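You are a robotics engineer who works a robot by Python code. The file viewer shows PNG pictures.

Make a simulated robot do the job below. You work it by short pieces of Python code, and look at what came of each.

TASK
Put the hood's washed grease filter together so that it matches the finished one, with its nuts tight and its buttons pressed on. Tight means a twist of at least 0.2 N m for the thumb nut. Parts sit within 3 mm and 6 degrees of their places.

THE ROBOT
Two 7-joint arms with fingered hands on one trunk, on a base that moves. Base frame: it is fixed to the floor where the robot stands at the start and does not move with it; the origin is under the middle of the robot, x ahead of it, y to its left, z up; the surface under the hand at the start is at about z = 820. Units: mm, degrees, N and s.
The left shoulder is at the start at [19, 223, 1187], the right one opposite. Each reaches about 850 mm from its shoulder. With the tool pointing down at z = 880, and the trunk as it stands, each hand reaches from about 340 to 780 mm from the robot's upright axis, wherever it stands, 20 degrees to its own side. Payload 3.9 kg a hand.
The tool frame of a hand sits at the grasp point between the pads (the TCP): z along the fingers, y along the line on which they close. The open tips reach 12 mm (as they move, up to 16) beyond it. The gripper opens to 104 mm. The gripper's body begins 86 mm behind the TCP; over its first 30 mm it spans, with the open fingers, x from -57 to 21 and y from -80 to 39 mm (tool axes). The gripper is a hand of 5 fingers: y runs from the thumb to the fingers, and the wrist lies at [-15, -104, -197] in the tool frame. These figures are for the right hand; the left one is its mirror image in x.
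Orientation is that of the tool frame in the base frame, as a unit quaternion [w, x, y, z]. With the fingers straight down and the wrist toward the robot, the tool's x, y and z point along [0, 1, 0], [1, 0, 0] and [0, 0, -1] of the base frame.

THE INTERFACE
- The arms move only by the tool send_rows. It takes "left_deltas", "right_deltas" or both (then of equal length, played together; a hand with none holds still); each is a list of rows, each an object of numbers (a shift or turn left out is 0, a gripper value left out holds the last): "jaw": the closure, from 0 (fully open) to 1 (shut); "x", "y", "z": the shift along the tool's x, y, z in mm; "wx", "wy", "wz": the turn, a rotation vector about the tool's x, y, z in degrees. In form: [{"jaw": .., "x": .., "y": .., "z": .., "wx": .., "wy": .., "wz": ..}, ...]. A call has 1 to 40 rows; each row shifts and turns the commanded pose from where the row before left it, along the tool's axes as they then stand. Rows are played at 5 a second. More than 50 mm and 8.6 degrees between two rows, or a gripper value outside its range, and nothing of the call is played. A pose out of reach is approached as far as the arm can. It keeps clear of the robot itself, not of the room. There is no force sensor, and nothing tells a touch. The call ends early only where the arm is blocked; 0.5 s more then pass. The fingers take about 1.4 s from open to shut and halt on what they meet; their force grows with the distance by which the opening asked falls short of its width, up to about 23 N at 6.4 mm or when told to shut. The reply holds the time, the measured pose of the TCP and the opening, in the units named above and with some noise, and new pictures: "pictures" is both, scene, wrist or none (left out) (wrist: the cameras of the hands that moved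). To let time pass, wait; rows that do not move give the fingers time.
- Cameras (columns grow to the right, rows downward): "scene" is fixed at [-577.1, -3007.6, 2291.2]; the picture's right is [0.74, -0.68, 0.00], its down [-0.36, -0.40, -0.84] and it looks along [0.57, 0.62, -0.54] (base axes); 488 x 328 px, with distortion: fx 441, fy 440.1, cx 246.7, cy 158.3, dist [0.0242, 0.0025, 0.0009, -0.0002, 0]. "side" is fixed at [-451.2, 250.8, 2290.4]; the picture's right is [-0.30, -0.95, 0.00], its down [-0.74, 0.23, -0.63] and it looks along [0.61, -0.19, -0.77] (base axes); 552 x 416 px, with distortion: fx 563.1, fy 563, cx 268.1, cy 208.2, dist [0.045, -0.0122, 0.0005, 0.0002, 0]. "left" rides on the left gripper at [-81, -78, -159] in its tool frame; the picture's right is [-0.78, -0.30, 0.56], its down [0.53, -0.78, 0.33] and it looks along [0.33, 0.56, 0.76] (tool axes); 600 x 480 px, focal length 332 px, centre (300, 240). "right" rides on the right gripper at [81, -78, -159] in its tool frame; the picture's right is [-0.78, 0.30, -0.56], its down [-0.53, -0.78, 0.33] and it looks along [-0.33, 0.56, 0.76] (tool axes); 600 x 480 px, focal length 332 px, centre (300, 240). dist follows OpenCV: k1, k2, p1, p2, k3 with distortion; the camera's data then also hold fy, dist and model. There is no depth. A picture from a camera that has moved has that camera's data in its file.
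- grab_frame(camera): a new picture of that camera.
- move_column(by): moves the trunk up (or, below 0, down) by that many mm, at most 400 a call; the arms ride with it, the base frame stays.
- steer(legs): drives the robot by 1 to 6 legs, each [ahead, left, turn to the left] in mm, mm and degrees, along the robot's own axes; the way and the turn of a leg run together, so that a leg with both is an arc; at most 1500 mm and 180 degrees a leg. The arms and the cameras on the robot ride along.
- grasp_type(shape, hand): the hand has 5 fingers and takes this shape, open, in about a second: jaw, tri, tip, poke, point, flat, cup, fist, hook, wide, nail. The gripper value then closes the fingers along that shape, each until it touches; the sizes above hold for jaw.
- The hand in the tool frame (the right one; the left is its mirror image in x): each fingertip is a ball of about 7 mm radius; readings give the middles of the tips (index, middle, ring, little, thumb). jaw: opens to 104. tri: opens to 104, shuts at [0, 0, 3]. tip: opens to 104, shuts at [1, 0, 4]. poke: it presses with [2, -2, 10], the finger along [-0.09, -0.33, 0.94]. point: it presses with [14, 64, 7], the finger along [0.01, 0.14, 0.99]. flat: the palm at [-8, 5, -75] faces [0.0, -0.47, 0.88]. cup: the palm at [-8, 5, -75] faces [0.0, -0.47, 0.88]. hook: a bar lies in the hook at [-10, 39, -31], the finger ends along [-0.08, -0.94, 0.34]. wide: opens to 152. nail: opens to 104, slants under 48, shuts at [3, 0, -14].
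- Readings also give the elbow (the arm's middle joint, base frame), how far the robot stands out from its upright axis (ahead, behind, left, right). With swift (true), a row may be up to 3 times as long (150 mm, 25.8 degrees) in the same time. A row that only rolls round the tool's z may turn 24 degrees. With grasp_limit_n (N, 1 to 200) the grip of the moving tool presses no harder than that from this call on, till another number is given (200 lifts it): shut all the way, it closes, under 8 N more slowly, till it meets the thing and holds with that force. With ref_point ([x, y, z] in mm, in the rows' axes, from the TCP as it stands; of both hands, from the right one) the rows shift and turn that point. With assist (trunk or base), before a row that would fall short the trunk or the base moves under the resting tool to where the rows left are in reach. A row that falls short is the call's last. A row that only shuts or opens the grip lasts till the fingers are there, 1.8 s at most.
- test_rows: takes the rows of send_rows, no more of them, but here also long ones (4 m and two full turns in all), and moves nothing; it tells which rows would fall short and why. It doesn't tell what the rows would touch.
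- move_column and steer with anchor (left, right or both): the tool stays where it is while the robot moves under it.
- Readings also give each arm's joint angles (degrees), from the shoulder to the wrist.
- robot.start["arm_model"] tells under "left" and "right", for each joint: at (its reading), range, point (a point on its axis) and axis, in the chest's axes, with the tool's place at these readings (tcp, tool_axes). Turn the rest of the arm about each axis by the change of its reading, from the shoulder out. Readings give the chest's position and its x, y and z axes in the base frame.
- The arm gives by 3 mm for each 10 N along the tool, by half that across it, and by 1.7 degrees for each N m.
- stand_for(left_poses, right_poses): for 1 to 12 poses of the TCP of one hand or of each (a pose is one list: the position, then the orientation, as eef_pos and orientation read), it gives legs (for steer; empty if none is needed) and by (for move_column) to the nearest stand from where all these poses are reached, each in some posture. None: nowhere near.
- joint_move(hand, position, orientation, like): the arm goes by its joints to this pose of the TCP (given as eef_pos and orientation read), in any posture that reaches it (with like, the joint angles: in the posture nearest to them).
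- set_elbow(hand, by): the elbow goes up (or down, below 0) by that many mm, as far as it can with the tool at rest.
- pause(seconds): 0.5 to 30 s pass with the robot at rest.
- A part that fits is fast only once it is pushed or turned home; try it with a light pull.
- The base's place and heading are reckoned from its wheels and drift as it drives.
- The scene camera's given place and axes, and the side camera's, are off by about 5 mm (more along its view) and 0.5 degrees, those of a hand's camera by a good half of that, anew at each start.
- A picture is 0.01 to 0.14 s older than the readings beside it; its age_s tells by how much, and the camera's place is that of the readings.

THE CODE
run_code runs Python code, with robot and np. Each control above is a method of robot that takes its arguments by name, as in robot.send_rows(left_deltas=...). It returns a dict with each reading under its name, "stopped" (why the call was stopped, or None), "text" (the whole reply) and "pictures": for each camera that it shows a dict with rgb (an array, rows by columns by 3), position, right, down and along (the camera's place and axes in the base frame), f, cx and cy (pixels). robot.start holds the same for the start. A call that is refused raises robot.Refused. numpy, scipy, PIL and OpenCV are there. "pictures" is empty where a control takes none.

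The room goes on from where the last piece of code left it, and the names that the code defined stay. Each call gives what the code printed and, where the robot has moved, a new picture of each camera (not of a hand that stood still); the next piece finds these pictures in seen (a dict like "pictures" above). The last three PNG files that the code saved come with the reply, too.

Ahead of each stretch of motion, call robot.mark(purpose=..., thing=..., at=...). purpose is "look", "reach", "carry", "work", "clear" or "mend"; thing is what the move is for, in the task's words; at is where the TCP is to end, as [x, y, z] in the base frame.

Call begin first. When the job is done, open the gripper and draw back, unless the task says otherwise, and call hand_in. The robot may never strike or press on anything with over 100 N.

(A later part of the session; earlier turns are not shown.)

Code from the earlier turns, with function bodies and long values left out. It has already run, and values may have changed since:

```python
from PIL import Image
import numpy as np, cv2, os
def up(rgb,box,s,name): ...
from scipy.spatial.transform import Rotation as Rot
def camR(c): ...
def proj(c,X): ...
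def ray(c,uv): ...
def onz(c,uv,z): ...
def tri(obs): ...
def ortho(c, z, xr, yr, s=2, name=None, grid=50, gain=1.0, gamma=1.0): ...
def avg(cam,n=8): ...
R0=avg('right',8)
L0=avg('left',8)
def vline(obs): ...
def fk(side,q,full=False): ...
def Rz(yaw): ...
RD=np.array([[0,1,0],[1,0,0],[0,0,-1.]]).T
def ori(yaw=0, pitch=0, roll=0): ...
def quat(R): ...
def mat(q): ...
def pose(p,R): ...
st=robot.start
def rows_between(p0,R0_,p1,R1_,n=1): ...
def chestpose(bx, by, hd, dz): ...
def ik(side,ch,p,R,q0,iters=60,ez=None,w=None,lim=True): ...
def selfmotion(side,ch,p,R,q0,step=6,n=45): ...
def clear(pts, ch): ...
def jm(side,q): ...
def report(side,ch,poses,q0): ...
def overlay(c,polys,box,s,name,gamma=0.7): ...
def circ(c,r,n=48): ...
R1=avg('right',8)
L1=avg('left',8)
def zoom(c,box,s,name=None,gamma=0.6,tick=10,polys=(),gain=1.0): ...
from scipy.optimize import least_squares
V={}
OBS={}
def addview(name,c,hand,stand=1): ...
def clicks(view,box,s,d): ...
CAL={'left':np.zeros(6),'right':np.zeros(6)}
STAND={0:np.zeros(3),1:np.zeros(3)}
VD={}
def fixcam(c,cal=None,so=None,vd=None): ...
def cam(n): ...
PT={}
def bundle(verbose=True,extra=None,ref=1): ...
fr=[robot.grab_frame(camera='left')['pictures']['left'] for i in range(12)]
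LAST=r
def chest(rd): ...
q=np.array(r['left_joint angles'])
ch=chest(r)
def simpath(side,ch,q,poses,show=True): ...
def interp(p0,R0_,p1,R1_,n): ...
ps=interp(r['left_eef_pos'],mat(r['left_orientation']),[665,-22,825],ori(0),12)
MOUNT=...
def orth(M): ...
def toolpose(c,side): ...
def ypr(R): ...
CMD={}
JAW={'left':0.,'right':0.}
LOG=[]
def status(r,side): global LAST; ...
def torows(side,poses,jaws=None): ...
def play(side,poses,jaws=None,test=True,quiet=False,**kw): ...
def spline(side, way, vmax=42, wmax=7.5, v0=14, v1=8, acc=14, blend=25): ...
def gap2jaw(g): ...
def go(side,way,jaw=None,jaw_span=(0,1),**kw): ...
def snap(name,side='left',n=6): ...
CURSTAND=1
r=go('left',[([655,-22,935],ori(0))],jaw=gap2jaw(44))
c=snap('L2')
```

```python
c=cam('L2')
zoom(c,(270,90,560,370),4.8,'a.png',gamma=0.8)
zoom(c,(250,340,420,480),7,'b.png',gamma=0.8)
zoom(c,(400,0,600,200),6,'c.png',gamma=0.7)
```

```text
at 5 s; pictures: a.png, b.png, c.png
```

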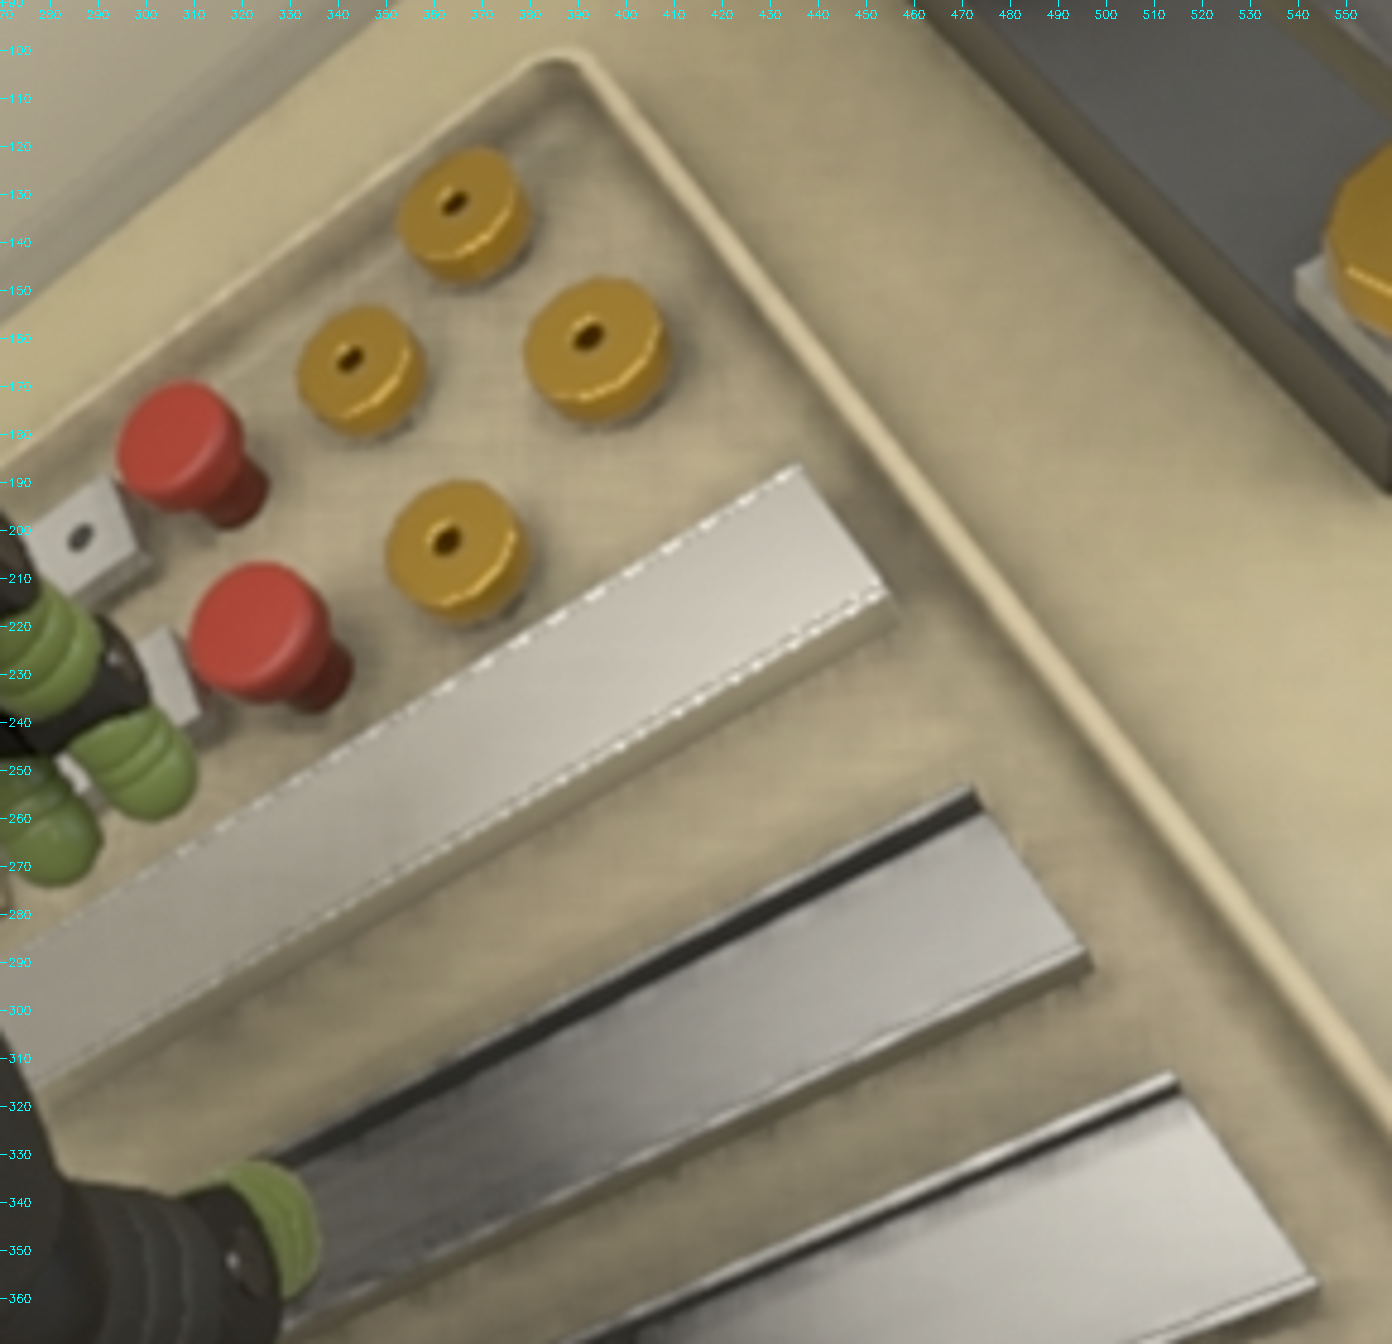

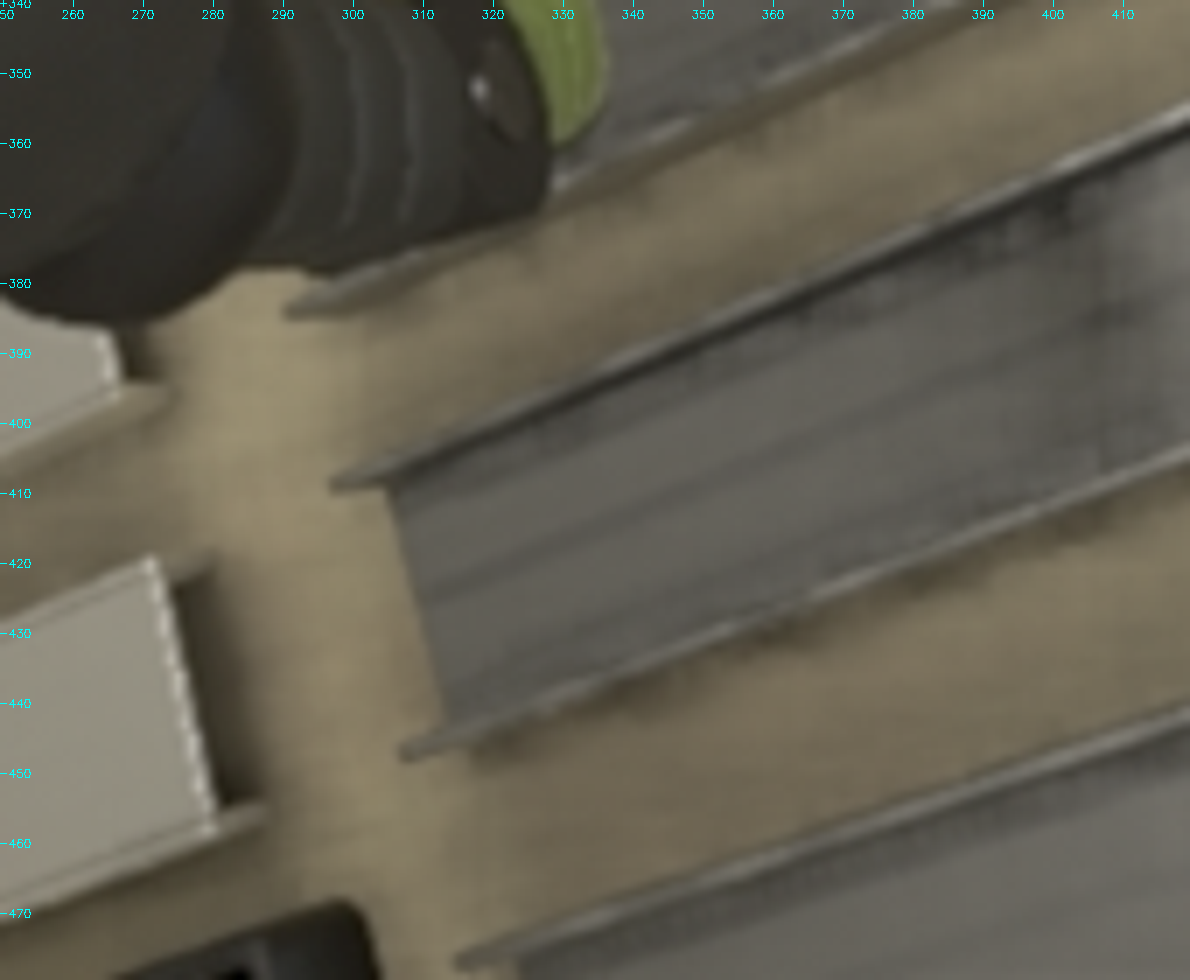

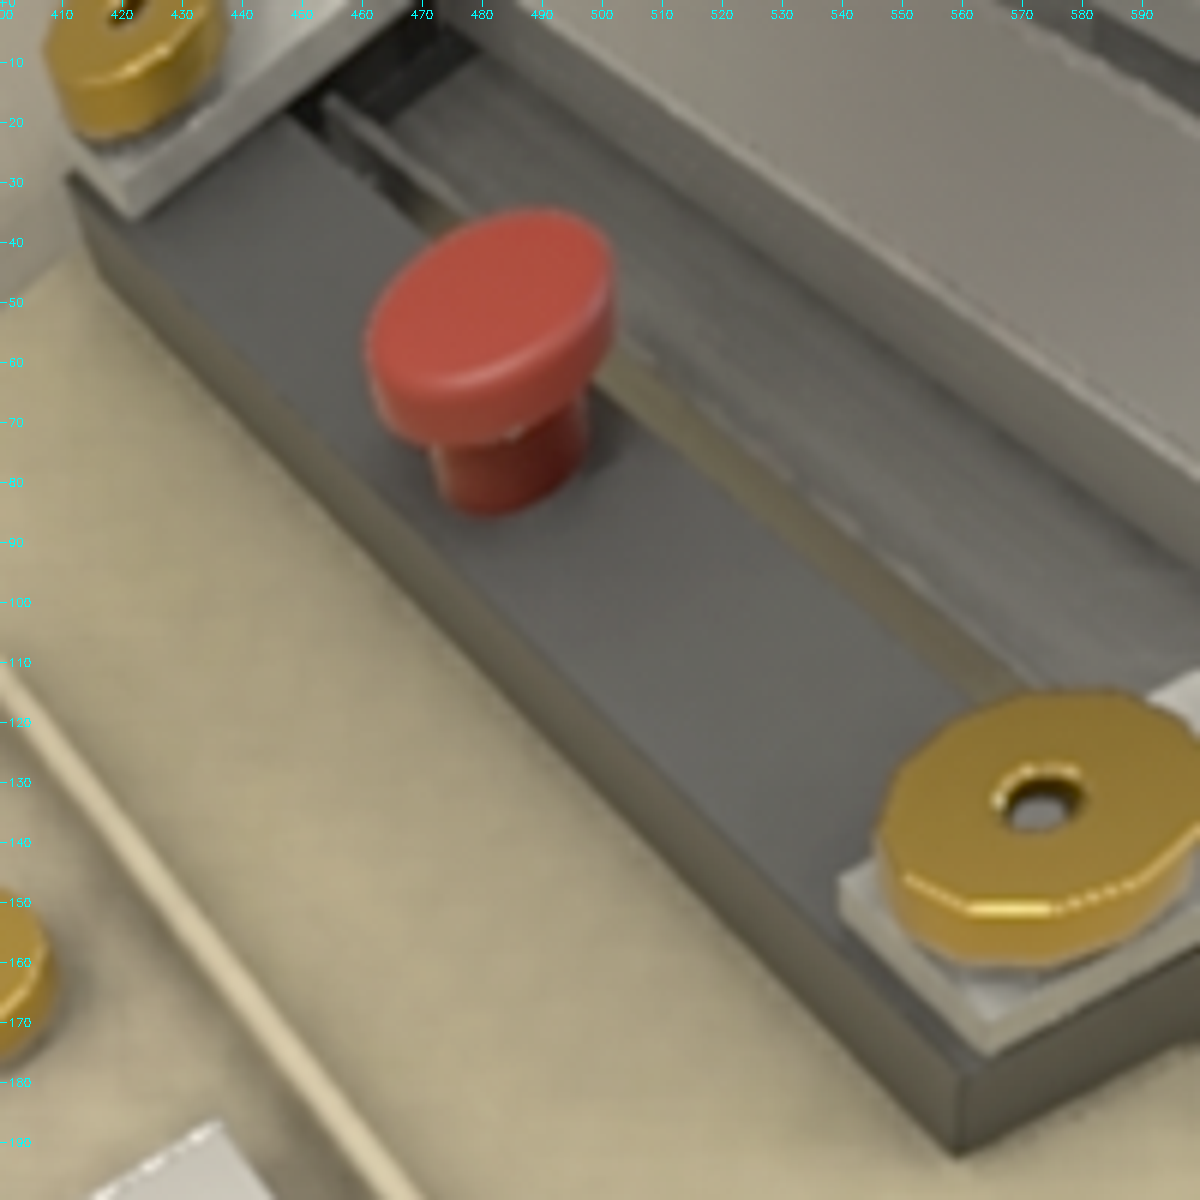

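```python
import inspect
clicks('L2',(270,90),4.8,dict(n1=(447,540),n2=(350,357),n3=(588,336),n4=(455,202),hF=(80,537),b1=(252,622),b2=(172,437),c1RF=(797,462),c1RN=(888,596),t5RF=(971,784),t5RN=(1087,950),t4RF=(1171,1070),t4RN=(1317,1282)))
clicks('L2',(250,340),7,dict(t5LN=(285,318),t4LF=(329,483),t4LN=(402,760),t3LF=(452,959)))
clicks('L2',(400,0),6,dict(fNL=(1042,797),fbL=(490,295),fcNL=(958,1158)))
VSD=np.array([.8,.8,.8,.1,.1,.1])
def bundle(verbose=True,extra=None,ref=1,only=None):
    names=sorted({k for v,k in OBS}); names=[k for k in names if sum(1 for v,kk in OBS if kk==k)>=2]
    views=sorted({v for v,k in OBS if k in names}); stands=[s for s in STAND if s!=ref]
    X0=[PT[k] if k in PT else tri([(cam(v),OBS[(v,kk)]) for v,kk in OBS if kk==k])[0] for k in names]
    x0=np.r_[CAL['left'],CAL['right'],np.ravel([STAND[s] for s in stands]),np.ravel([VD.get(v,np.zeros(6)) for v in views]),np.ravel(X0)]
    idx={v:[(names.index(k),OBS[(vv,k)]) for vv,k in OBS if vv==v and k in names] for v in views}
    o1=12+3*len(stands); o2=o1+6*len(views)
    def un(x):
        so={s:x[12+3*i:15+3*i] for i,s in enumerate(stands)}; so[ref]=np.zeros(3)
        return {'left':x[:6],'right':x[6:12]},so,x[o1:o2].reshape(-1,6),x[o2:].reshape(-1,3)
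    def res(x,sep=False):
        cal,so,vd,X=un(x); out=[]
        for i,v in enumerate(views):
            c=fixcam(V[v],cal[V[v]['hand']],so[V[v]['stand']],vd[i])
            out.append((proj(c,X[[a for a,b in idx[v]]])-np.array([b for a,b in idx[v]])).ravel()/0.4)
        if sep: return out
        out+=[x[:12]/np.tile([2,2,2,.25,.25,.25],2),x[12:o1]/np.tile([4,4,.5],len(stands)),(vd/VSD).ravel()]
        if extra: out.append(extra(dict(zip(names,X))))
        return np.concatenate(out)
    s=least_squares(res,x0,loss='soft_l1',f_scale=2,x_scale='jac')
    cal,so,vd,X=un(s.x); CAL.update(cal); STAND.update(so); VD.update(dict(zip(views,vd))); PT.update(dict(zip(names,X)))
    sd=np.sqrt(np.diag(np.linalg.pinv(s.jac.T@s.jac)))
    print('cal',{k:v.round(2) for k,v in cal.items()},'sd',sd[:12].round(2),'stand',{k:v.round(2) for k,v in so.items()})
    for v,r_ in zip(views,res(s.x,True)):
        r_=r_.reshape(-1,2)*0.4; print(v,'rms %.2f'%np.sqrt((r_**2).mean()),VD[v].round(2),[(names[a],rr.round(1).tolist()) for (a,b),rr in zip(idx[v],r_) if np.abs(rr).max()>1.0])
    if verbose:
        for k,x,d in zip(names,X,sd[o2:].reshape(-1,3)):
            if only is None or k in only: print(k,x.round(1),d.round(1))
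def ex(P):
    out=[]
    for grp,sd in [(['n1','n2','n3','n4'],.3),(['b1','b2'],.3),(['hF','hN'],.3),(['t5RF','t5RN','t4RF','t4RN','t3RF','t3RN','t2RF','t2RN','t5LF','t5LN','t4LF','t4LN','t3LF','c1RF','c1RN','c1LF'],1.),(['lt1','lt2','lt3','lt5'],.5),(['ut1','ut2','ut3','ut4'],.5),(['cFL','jL','jR'],.5),(['fNL','fFL'],.5)]:
        z=np.array([P[k][2] for k in grp if k in P]); out+=list((z-z.mean())/sd)
    return np.array(out)
bundle(extra=ex)
def px(box,s,X,Y): return np.array([box[0]+(X+0.5)/s-0.5,box[1]+(Y+0.5)/s-0.5])
def below(c,top,uv):
    # height difference of the point seen at uv that lies straight below 'top'
    f=lambda h:proj(c,np.array(top)-[0,0,h[0]])[0]-uv
    s=least_squares(f,[5.]); return round(s.x[0],1),s.fun.round(1)
c=cam('L2')
print('t4 wall inside',below(c,PT['t4LF']+[-1.5,0,0],px((250,340),7,388,490)),below(c,PT['t4LN']+[1.5,0,0],px((250,340),7,446,735)))
print('t5 inner',below(c,PT['t5RF']+[-1.5,0,0],px((270,90),4.8,985,810)),'outer',below(c,PT['t5RN'],px((270,90),4.8,1097,970)),'cap',below(c,PT['c1RN'],px((270,90),4.8,903,617)))
top=onz(c,px((250,340),7,207,835),PT['c1RN'][2]); print('cap C4',top,below(c,top,px((250,340),7,268,815)))
top=onz(c,px((400,0),6,962,1070),PT['cFL'][2]); print('frame',top,below(c,top,px((400,0),6,958,1158)))
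```

```text
cal {'left': array([ 1.7 ,  0.31, -0.47,  0.24, -0.4 ,  0.12]), 'right': array([ 0.02, -0.68, -0.51,  0.07,  0.04, -0.  ])} sd [1.74 1.56 1.55 0.17 0.18 0.17 1.66 1.64 1.57 0.19 0.19 0.17] stand {0: array([-1.07,  0.84,  0.1 ]), 1: array([0., 0., 0.])}
L0 rms 0.16 [-0.05  0.22 -0.35  0.02 -0.03 -0.01] []
L1 rms 0.32 [-0.06  0.22  0.07  0.04 -0.05  0.  ] []
L2 rms 0.24 [ 0.37 -0.4   0.2  -0.03  0.03  0.02] []
R0 rms 0.26 [ 0.07 -0.22  0.22  0.01 -0.02 -0.01] []
R1 rms 0.30 [-0.06  0.11 -0.3   0.    0.03  0.01] []
b1 [756.  -27.1 848.1] [2.4 2.2 2.5]
b2 [808.3 -28.2 848.2] [2.6 2.3 2.5]
c1LF [731.8  82.8 833.3] [2.4 2.4 2.5]
c1RF [ 728.2 -123.5  834.4] [2.4 2.  2.6]
c1RN [ 699.2 -122.8  833.1] [2.2 1.9 2.5]
cFL [ 611.6 -176.9  842.7] [2.1 1.8 2.6]
fFL [ 885.2 -207.   866.9] [3.2 2.2 2.5]
fNL [ 688.9 -201.   866.9] [2.1 1.9 2.4]
fbL [ 785.5 -203.9  871.8] [2.6 2.  2.6]
fcNL [ 678.2 -187.5  819.7] [2.2 1.9 2.8]
hF [812.9   5.2 835.8] [2.7 2.4 2.6]
hN [767.1   6.  835.7] [2.5 2.3 2.6]
jL [ 610.7 -203.5  842.6] [2.1 1.8 2.6]
jR [ 610.4 -467.9  842.8] [2.3 2.1 2.6]
lt1 [ 583.2 -247.1  832. ] [2.  1.8 2.6]
lt2 [ 583.6 -290.8  832. ] [2.  1.8 2.7]
lt3 [ 583.3 -335.   832. ] [2.1 1.9 2.7]
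lt5 [ 583.6 -422.8  832. ] [2.1 2.  2.6]
n1 [755.1 -66.  836.1] [2.4 2.1 2.6]
n2 [807.6 -66.9 836.1] [2.7 2.2 2.6]
n3 [ 776.  -108.   836.1] [2.5 2.1 2.6]
n4 [ 825.4 -101.5  836.1] [2.8 2.2 2.6]
pegL [ 502.5 -190.1  854.3] [1.8 1.7 3.4]
sFL [ 600.1 -189.7  864.8] [2.1 1.8 3.5]
t2RF [ 520.5 -113.7  833. ] [1.8 1.8 2.5]
t2RN [ 491.7 -113.4  833. ] [1.8 1.8 2.6]
t3LF [572.2  66.3 833.9] [2.  2.2 2.4]
t3RF [ 568.7 -114.6  833.6] [1.9 1.8 2.6]
t3RN [ 539.7 -115.1  832.8] [1.8 1.8 2.6]
t4LF [620.3  65.3 833.7] [2.1 2.2 2.4]
t4LN [591.1  66.5 832.7] [2.1 2.2 2.4]
t4RF [ 617.1 -115.2  833.4] [1.9 1.8 2.5]
t4RN [ 588.  -115.   831.3] [1.9 1.8 2.6]
t5LF [669.1  63.9 833.9] [2.2 2.3 2.5]
t5LN [639.5  65.  833.4] [2.1 2.3 2.4]
t5RF [ 664.8 -116.1  833.8] [2.1 1.9 2.5]
t5RN [ 635.9 -115.8  832.2] [2.  1.9 2.5]
ut1 [ 600.6 -269.3  840.1] [2.  1.8 2.6]
ut2 [ 600.6 -313.8  840.2] [2.1 1.8 2.6]
ut3 [ 600.7 -357.8  840.1] [2.1 1.9 2.6]
ut4 [ 600.3 -401.4  840. ] [2.2 2.  2.6]
t4 wall inside (np.float64(12.3), array([-0. , -0.1])) (np.float64(10.5), array([-0.1, -0.5]))
t5 inner (np.float64(9.2), array([ 0.1, -0. ])) outer (np.float64(12.8), array([ 0., -0.])) cap (np.float64(10.4), array([-0.8,  0.4]))
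cap C4 [591.53610639  94.88058558 833.08250111] (np.float64(12.5), array([0.1, 0.2]))
frame [ 677.7449019  -186.55918168  842.68309969] (np.float64(21.8), array([-1. , -0.1]))
at 5 s; pictures: none, as the robot has not moved
```

```python
def toolcam(side,rgb,cal=None):
    p,R=MOUNT[side]; R=orth(R)
    c=dict(position=p,right=R[0],down=R[1],along=R[2],f=332.,cx=300.,cy=240.,rgb=rgb,hand=side,stand=CURSTAND)
    return fixcam(c,cal,np.zeros(3))
def ball(c,p,r=7):
    d=np.array(p)-c['position']; d/=np.linalg.norm(d); a=np.cross(d,[0.3,0.5,0.8]); a/=np.linalg.norm(a); b=np.cross(d,a)
    t=np.linspace(0,2*np.pi,33)[:,None]; return np.array(p)+r*(np.cos(t)*a+np.sin(t)*b)
def showtips(view,box,s,name):
    rd=V[view]['rd']; side=V[view]['hand']; out=[]
    for cal,col in [(np.zeros(6),(255,0,0)),(CAL[side],(0,0,255))]:
        c=toolcam(side,V[view]['rgb'],cal); out+=[(c,ball(c,t),col) for i,t in enumerate(rd[side+'_fingertips']) if i in (0,1,4)]
    im=zoom(out[0][0],box,s,None,0.7,polys=[(b,col) for c,b,col in out[:3]])
    for c,b,col in out[3:]:
        uv=(proj(c,b)-np.array(box[:2])+0.5)*s-0.5; cv2.polylines(im,[np.round(uv*16).astype(np.int32)],False,col,1,cv2.LINE_AA,4)
    Image.fromarray(im).save(name)
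showtips('L2',(230,190,360,380),7,'a.png')
V['L0']['rd']=st; showtips('L0',(220,180,380,440),5,'b.png')
```

```text
at 5 s; pictures: a.png, b.png
```

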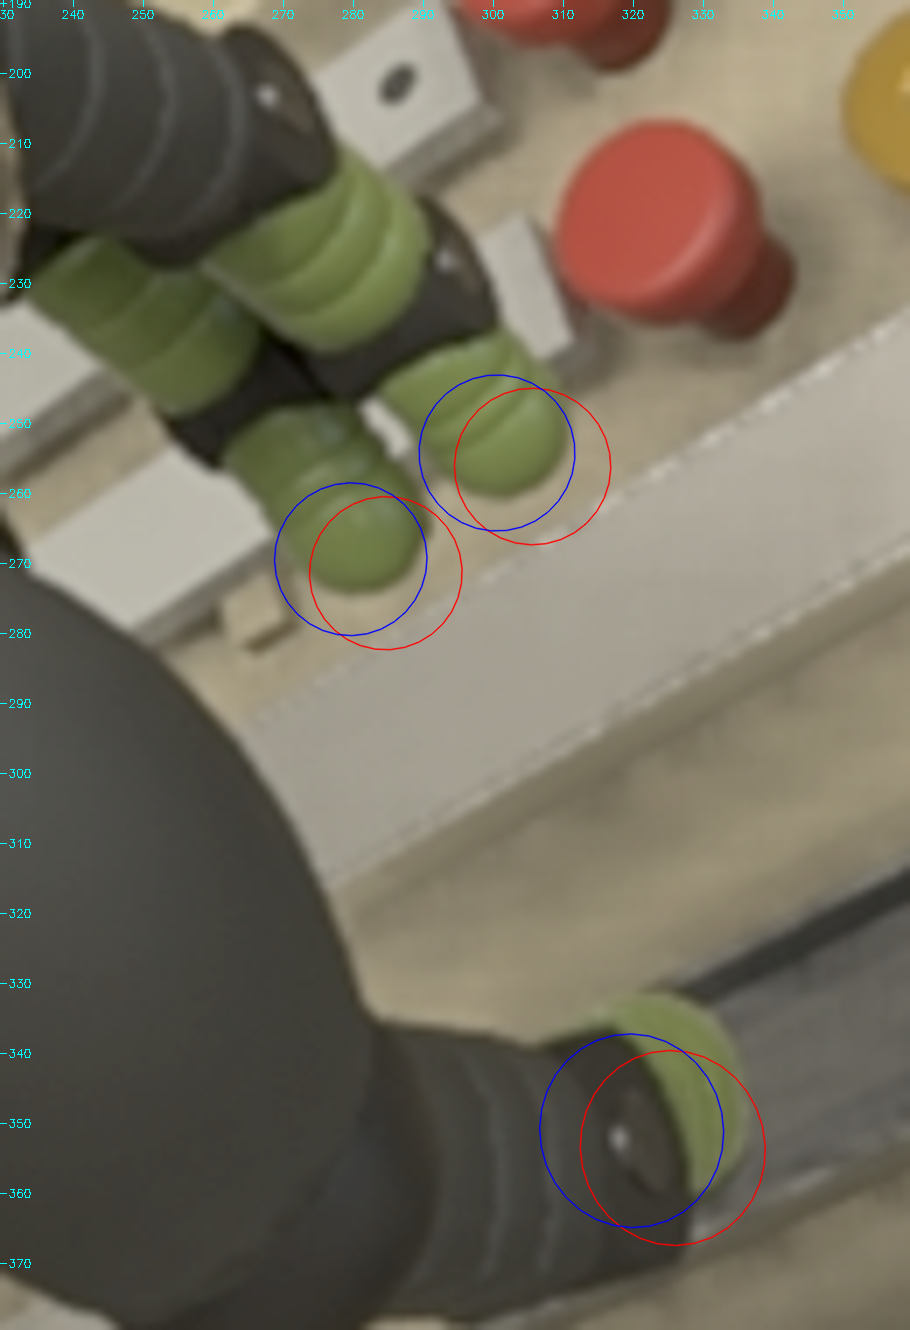

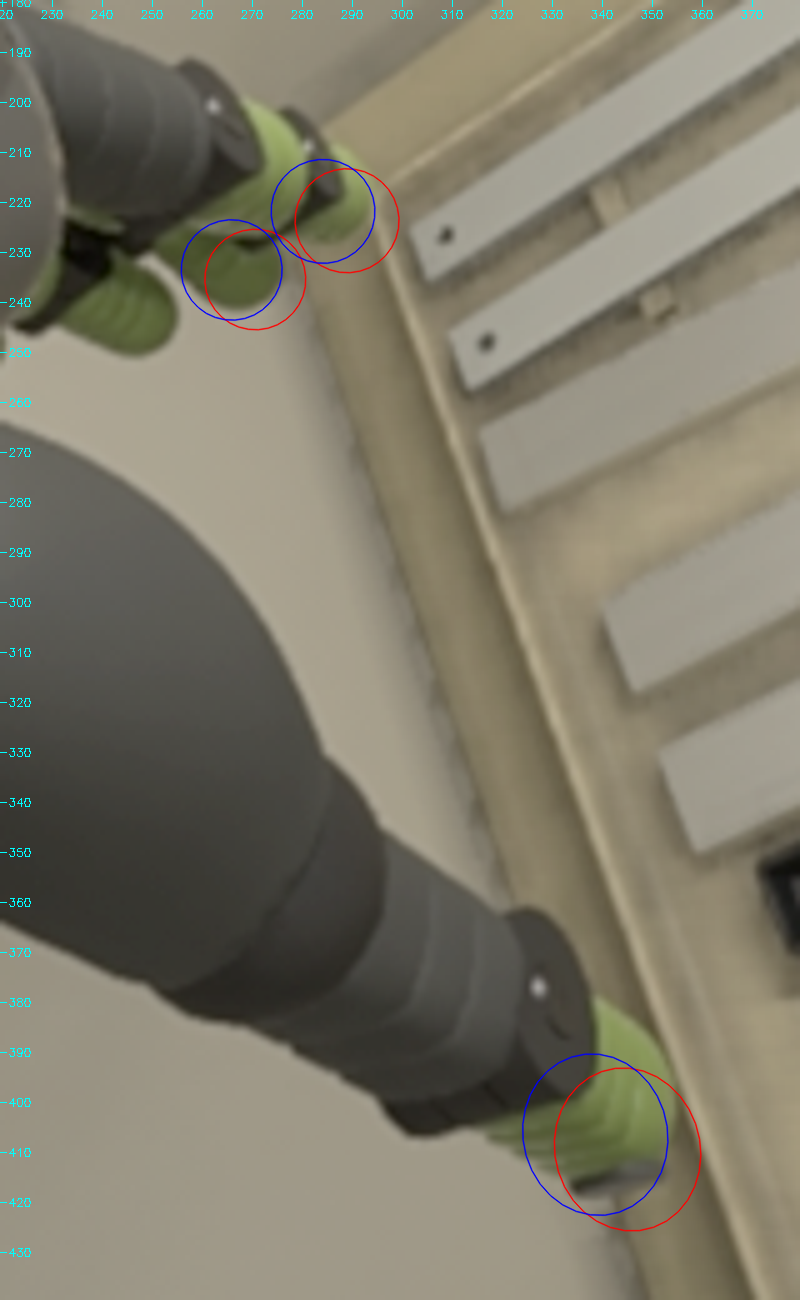

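```python
robot.mark(purpose='reach',thing='first lower baffle channel',at=[666,-26,834])
r=go('left',[([666,-26.5,854],ori(-1.2))],jaw=gap2jaw(9))
c=snap('L3'); zoom(c,(0,0,600,480),2.3,'a.png',gamma=0.8,tick=50)
showtips('L3',(240,200,400,380),7,'b.png')
```

```text
t 7.7 stop None | cmd [666.  -26.5 854. ] [-1.2  0.   0. ] | cam-tcp [664.8 -24.5 853.1] [-1.03  0.05 -0.42] | read [665.4, -23.4, 852.1] gap 7.9
   q [32.4, 26.8, -6.1, 85.5, 15.5, -79.0, 20.9] elbow [293.6, 101.8, 946.8] chest z 1188.6 tips [[-8.0, 8.5, 3.8], [8.8, 7.2, 2.2], [24.2, -7.5, -57.1], [36.0, -7.9, -64.6], [-0.2, -4.6, 0.7]]
   !! left joints allow a turn about the tool's z of [100.0, -110.0]
at 8 s; pictures: scene, left, side, a.png, b.png
```

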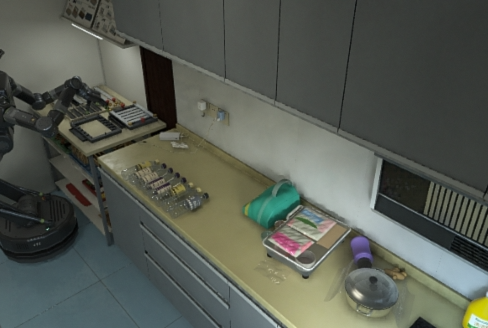

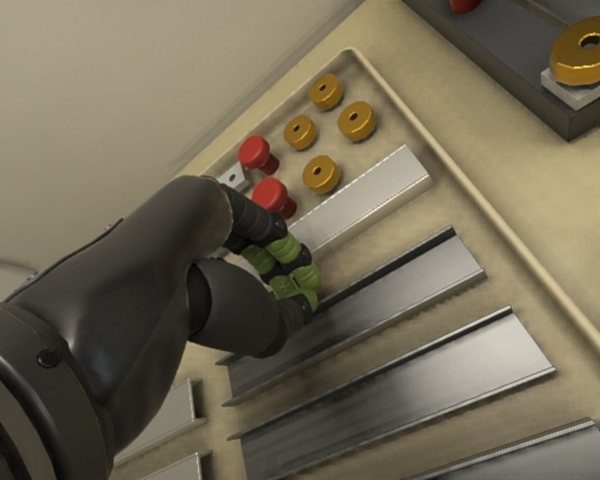

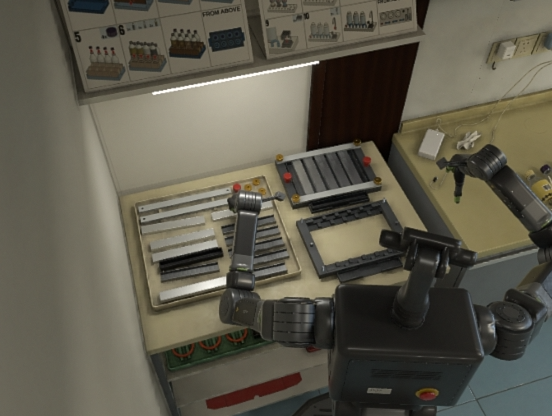

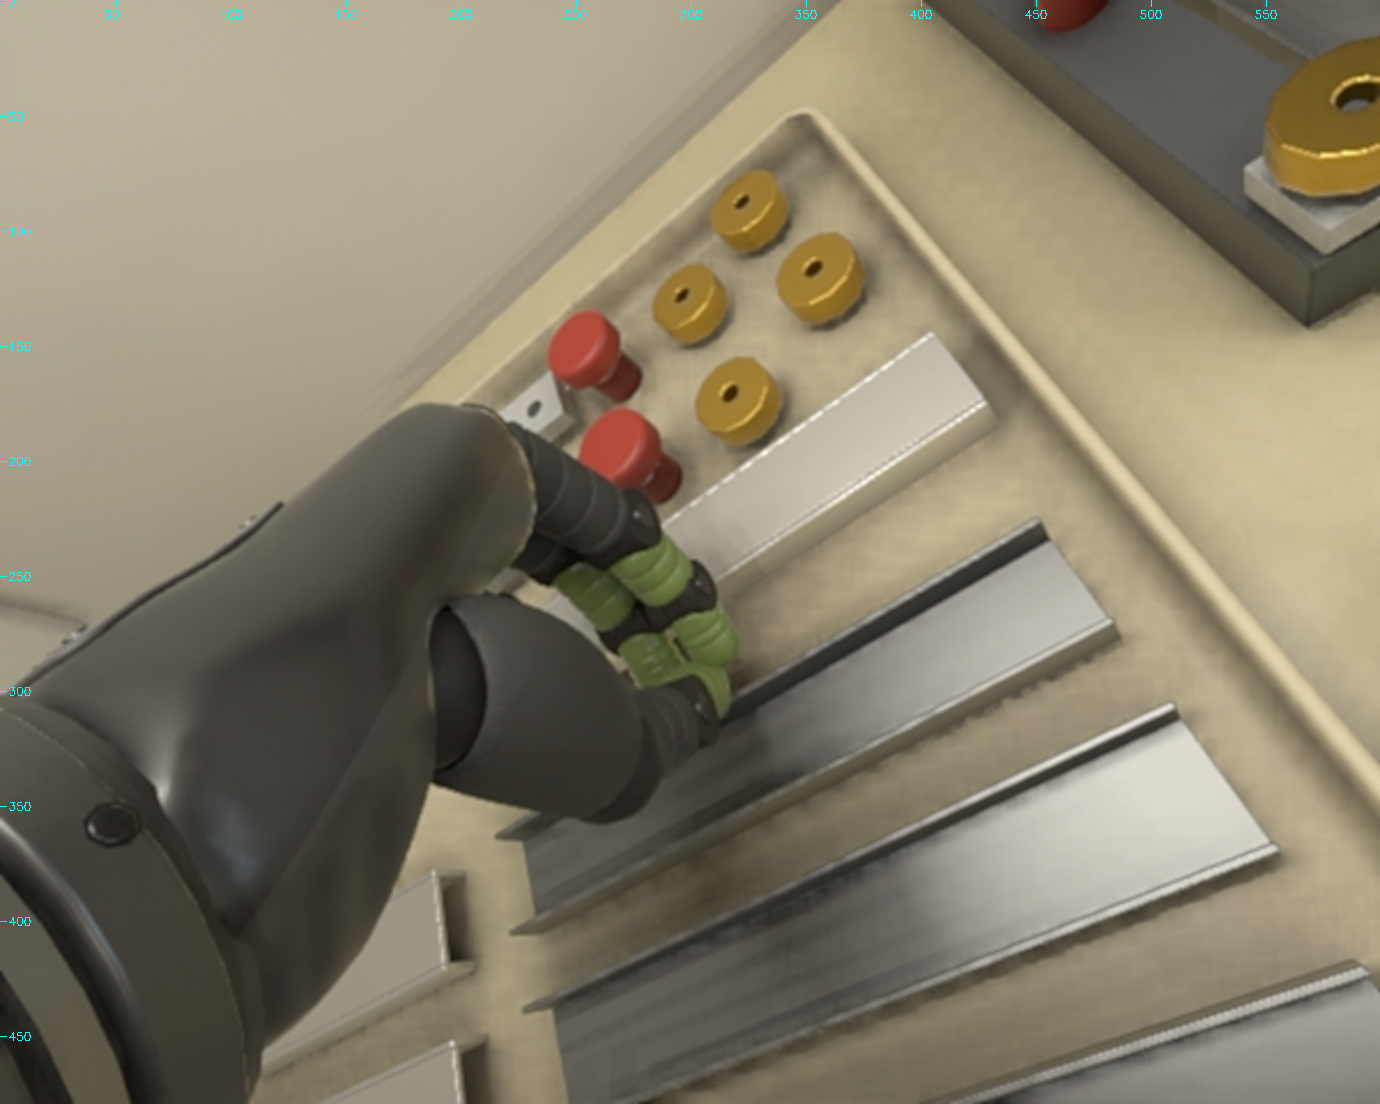

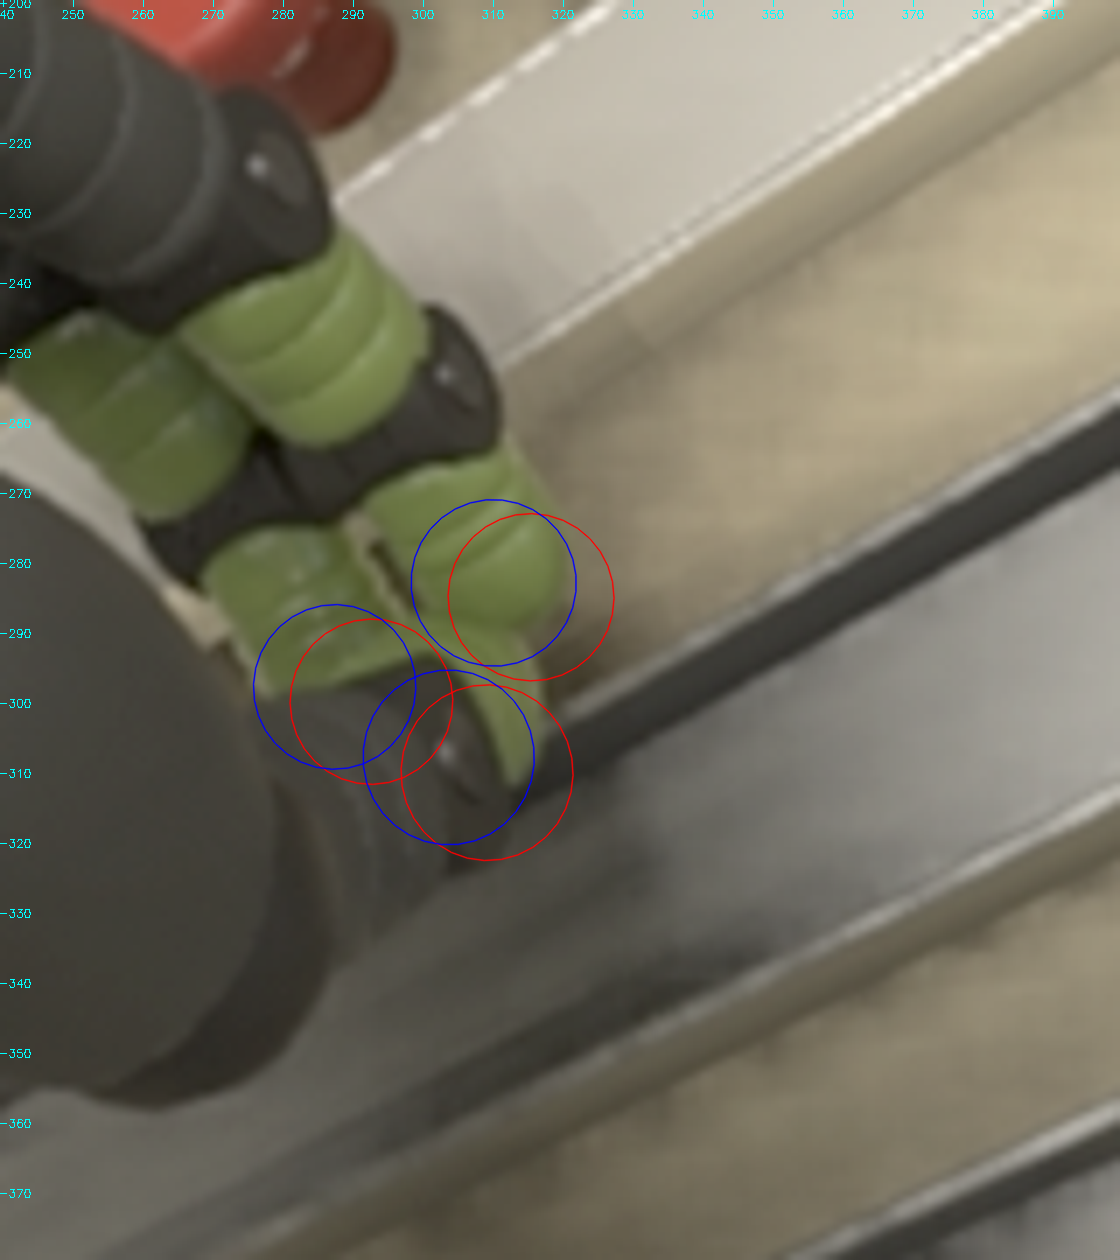

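```python
clicks('L3',(0,0),2.3,dict(n1=(730,393),n2=(682,295),n3=(814,268),n4=(741,201),hF=(534,408),c1RF=(931,332),c1RN=(988,403),t5RF=(1037,518),t5RN=(1113,623),t4RF=(1172,702),t4RN=(1279,852),t5LF=(494,836),t5LN=(511,935),t4LF=(521,1009),fcNL=(1307,326)))
bundle(extra=ex,only=['t5RF','t5RN','t5LF','t5LN','cFL','n1'])
def truetool(view):
    c=fixcam(V[view],np.zeros(6),vd=VD.get(view)); return toolpose(c,V[view]['hand'])
print(truetool('L3')[0].round(1),ypr(truetool('L3')[1]).round(2))
r=play('left',[([666,-26.5,851],ori(-1.2)),([666,-26.5,850],ori(-1.2))],[gap2jaw(19),None])
```

```text
cal {'left': array([ 2.38,  0.32, -0.65,  0.32, -0.31,  0.1 ]), 'right': array([-0.25, -0.79, -0.8 ,  0.08,  0.13, -0.  ])} sd [1.82 1.55 1.55 0.16 0.16 0.17 1.64 1.65 1.58 0.19 0.19 0.17] stand {0: array([-1.19,  0.09,  0.13]), 1: array([0., 0., 0.])}
L0 rms 0.17 [-0.04  0.23 -0.43  0.02 -0.03  0.  ] []
L1 rms 0.35 [-0.16  0.31  0.11  0.05 -0.07 -0.01] [('t5RN', [-1.1, -0.3])]
L2 rms 0.26 [-0.08 -0.15 -0.07 -0.01  0.03  0.  ] []
L3 rms 0.23 [ 0.65 -0.34  0.28 -0.02  0.02  0.01] []
R0 rms 0.28 [ 0.1  -0.26  0.22  0.01 -0.02 -0.02] []
R1 rms 0.29 [-0.14  0.13 -0.35  0.    0.04  0.02] []
cFL [ 610.9 -176.4  843.2] [1.9 1.8 2.4]
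n1 [754.2 -65.5 836.3] [2.1 2.  2.2]
t5LF [667.5  64.1 835. ] [2.  2.1 2.1]
t5LN [638.5  65.1 834.2] [1.9 2.  2.1]
t5RF [ 664.  -115.6  835.1] [1.9 1.8 2.3]
t5RN [ 635.3 -115.2  833.3] [1.8 1.8 2.3]
[665.  -25.  852.7] [-1.02  0.02 -0.41]
t 8.4 stop None | cmd [666.  -26.5 850. ] [-1.2  0.   0. ] | cam-tcp [664.3 -24.8 850.1] [-1.03  0.06 -0.25] | read [664.0, -23.7, 849.8] gap 20.0
   q [32.1, 26.7, -6.2, 85.3, 15.3, -78.6, 21.0] elbow [292.1, 98.7, 944.6] chest z 1188.6 tips [[-8.8, 16.1, 3.5], [8.7, 17.4, 3.9], [24.9, -6.6, -55.0], [35.6, -8.1, -61.9], [0.2, -17.0, 2.8]]
   !! left joints allow a turn about the tool's z of [100.0, -110.0]
at 8 s; pictures: scene, left, side
```

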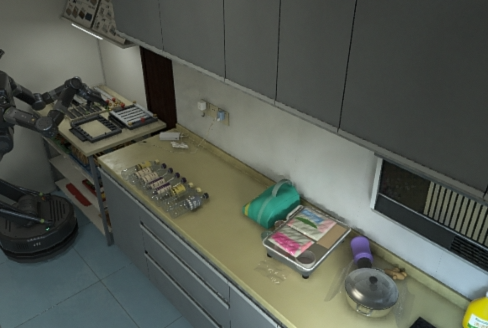

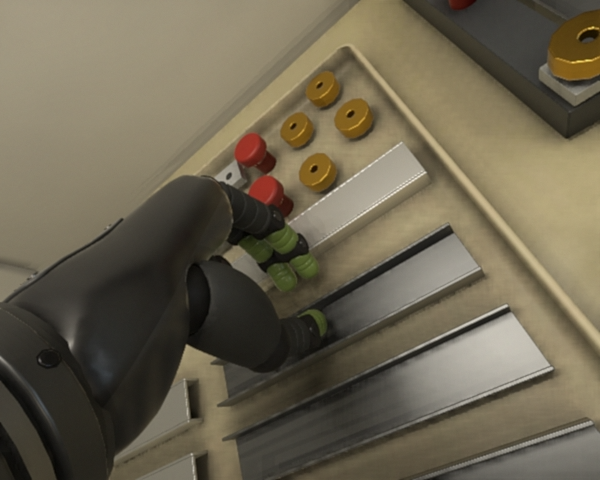

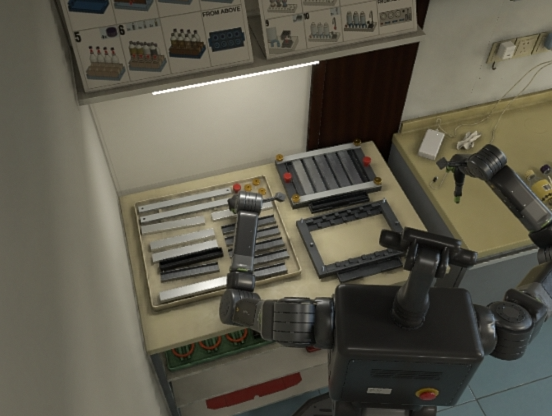

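```python
snap('L4')
# re-base my record of the commanded pose on the mean of the readings
def rebase(side,n=3):
    L=[l for l in LOG if l[0]==side][-n:]
    dp=np.mean([(l[2]+np.array(l[1][side+'_eef_pos']))/2-l[4][0] for l in L],0)
    dr=np.mean([(Rot.from_matrix(l[3]@l[4][1].T).as_rotvec()+Rot.from_matrix(mat(l[1][side+'_orientation'])@l[4][1].T).as_rotvec())/2 for l in L],0)
    CMD[side]=(CMD[side][0]+dp,Rot.from_rotvec(dr).as_matrix()@CMD[side][1]); print('rebased',dp.round(2),np.degrees(dr).round(2))
rebase('left')
r=go('left',[([666.5,-25.5,833.3],ori(-1.15))],jaw=gap2jaw(15),jaw_span=(0,0.3),vmax=8,v0=6,v1=3,acc=3)
c=snap('L5'); zoom(c,(170,120,570,480),3.3,'a.png',gamma=0.7)
```

```text
rebased [-0.87  1.95 -1.31] [-0.27  0.12  0.08]
t 9.7 stop None | cmd [666.5 -25.5 833.3] [-1.2  0.   0. ] | cam-tcp [666.3 -26.3 841. ] [-1.02 -1.11  0.09] | read [667.1, -25.1, 840.9] gap 13.9
   q [31.5, 26.2, -6.6, 84.3, 14.1, -76.1, 21.3] elbow [293.6, 95.0, 940.8] chest z 1187.1 tips [[-8.8, 16.1, 3.5], [9.5, 13.2, 3.9], [24.4, -7.2, -56.8], [35.6, -8.1, -61.9], [0.8, -18.2, 2.9]]
   !! left joints allow a turn about the tool's z of [90.0, -100.0]
at 10 s; pictures: scene, left, side, a.png
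```

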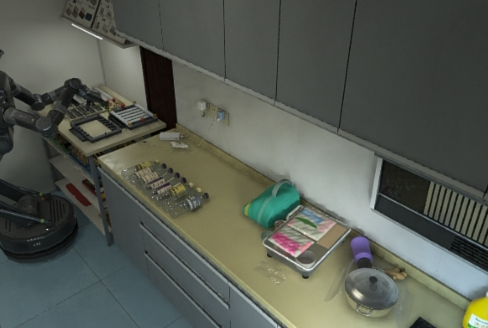

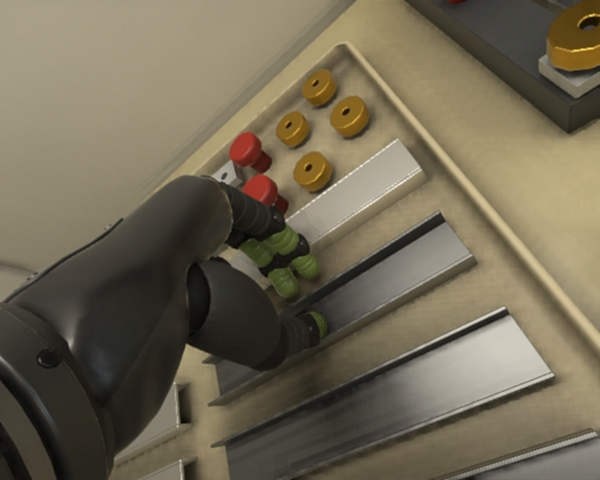

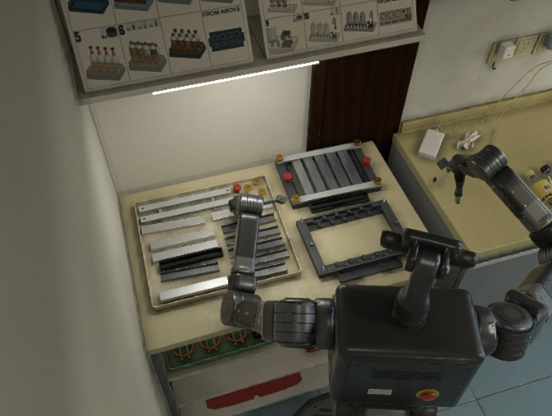

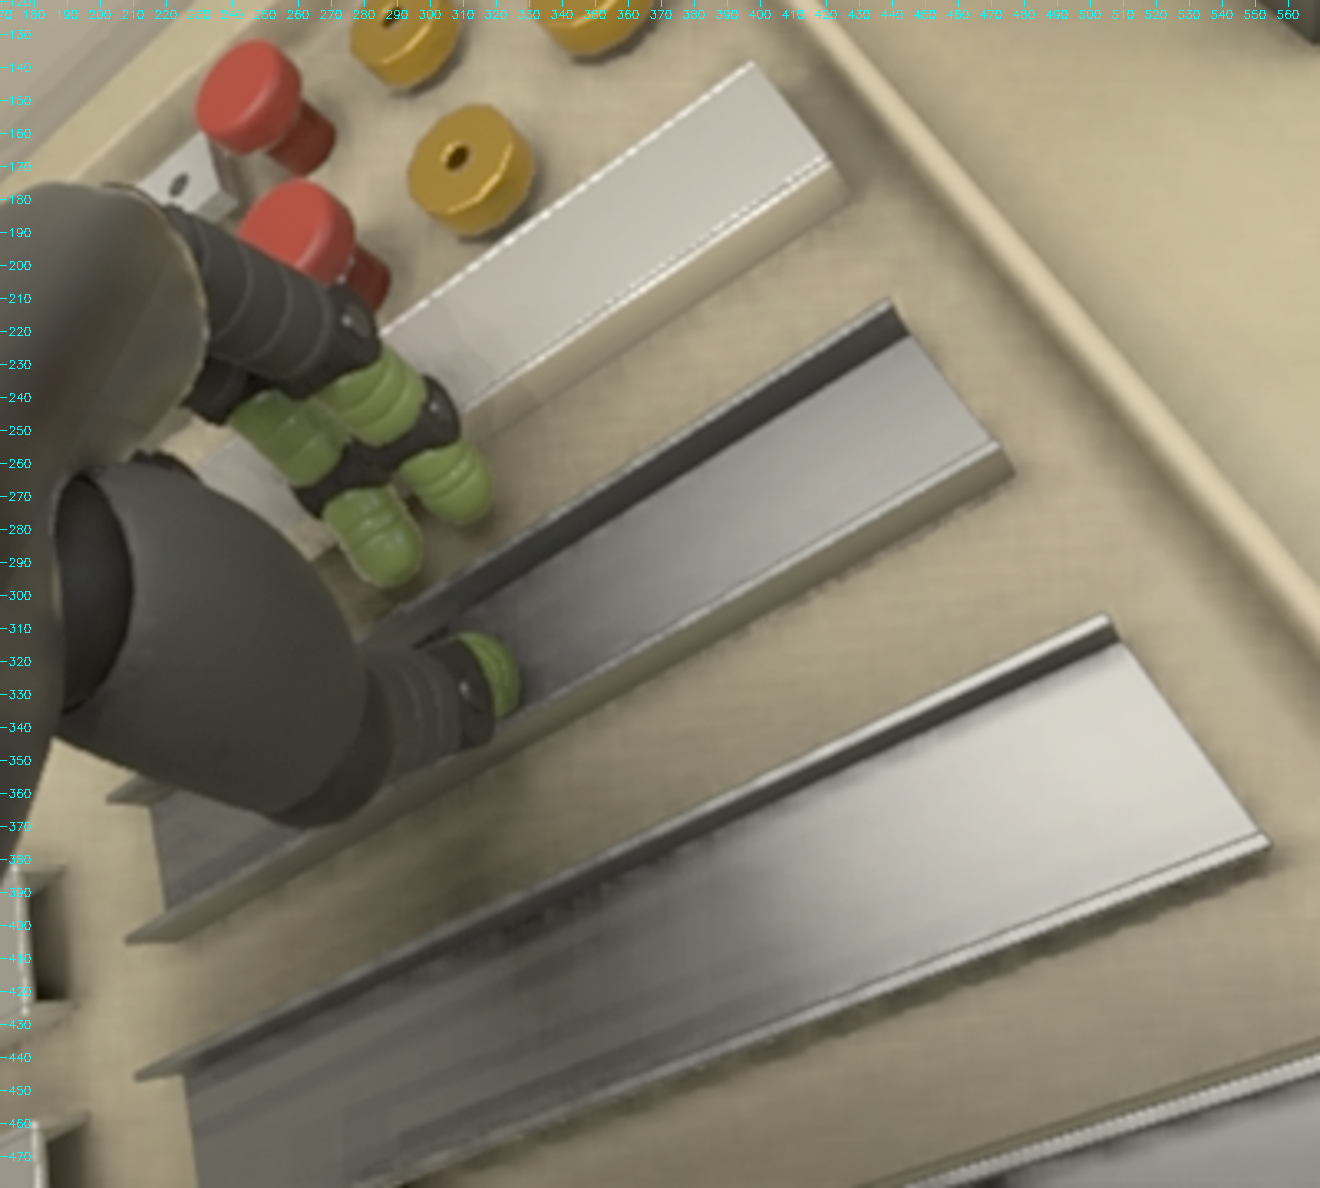

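```python
clicks('L5',(170,120),3.3,dict(n1=(457,157),hF=(179,184),c1RF=(751,60),c1RN=(831,158),t4RF=(1104,613),t4RN=(1267,838),t4LF=(134,1076)))
def pnp_view(view,keys=None):
    ks=[k for v,k in OBS if v==view and k in PT and (keys is None or k in keys)]
    f=lambda x:np.r_[(proj(fixcam(V[view],vd=x),[PT[k] for k in ks])-[OBS[(view,k)] for k in ks]).ravel()/0.4,x/VSD]
    s=least_squares(f,np.zeros(6),loss='soft_l1',f_scale=2); VD[view]=s.x; print(view,'vd',s.x.round(2),'rms',(np.sqrt(np.mean(s.fun[:-6]**2))*.4).round(2))
pnp_view('L5'); c=cam('L5'); tp,tR=truetool('L5'); print(tp,ypr(tR))
# trough model: u along length (+ = left), v across (+ = far), w up from bottom
def fitbody(c,model,uvs,x0,prior=None):
    def pts(x): return (Rot.from_euler('zyx',x[3:],degrees=True).as_matrix()@np.array(model,float).T).T+x[:3]
    f=lambda x:np.r_[(proj(c,pts(x))-uvs).ravel()/0.4,((x-x0)/prior if prior is not None else [])]
    s=least_squares(f,np.array(x0,float)); return s.x,(s.fun[:2*len(model)]*.4).round(1)
b=((170,120),3.3)
x,e=fitbody(c,[[15,-90,12],[-14.4,-90,12],[-15,-90,0],[15,90,12],[-15,90,12],[13.8,-90,1.2]],[px(*b,889,297),px(*b,997,442),px(*b,1017,472),px(*b,106,799),px(*b,125,942),px(*b,908,336)],[652,-25,822,0,0,0])
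print(x.round(2),e)
tips=[tp+tR@np.array(t) for t in LAST['left_fingertips']]; print(np.round(tips,1))
zoom(c,(250,230,370,370),9,'a.png',gamma=0.6,polys=[(ball(c,tips[i]),(255,0,0)) for i in (0,1,4)])
zoom(cam('L4'),(250,230,370,370),9,'b.png',gamma=0.6)
```

```text
L5 vd [ 0.51 -0.45 -0.69 -0.09 -0.03 -0.02] rms 0.65
[666.31314176 -27.36543759 841.36267763] [-1.0890319  -1.15848154  0.05378646]
[ 6.5595e+02 -2.6980e+01  8.2165e+02  5.1000e-01  2.5000e+00  8.6000e-01] [-0.4  0.7  0.5 -0.3 -0.4  0.2  0.5 -1.1 -0.3  1.   0.1 -0.7]
[[682.3 -36.5 838.2]
 [679.8 -18.1 837.7]
 [658.4  -2.9 898. ]
 [657.6   8.3 903.1]
 [648.2 -26.2 838.1]]
at 10 s; pictures: a.png, b.png
```

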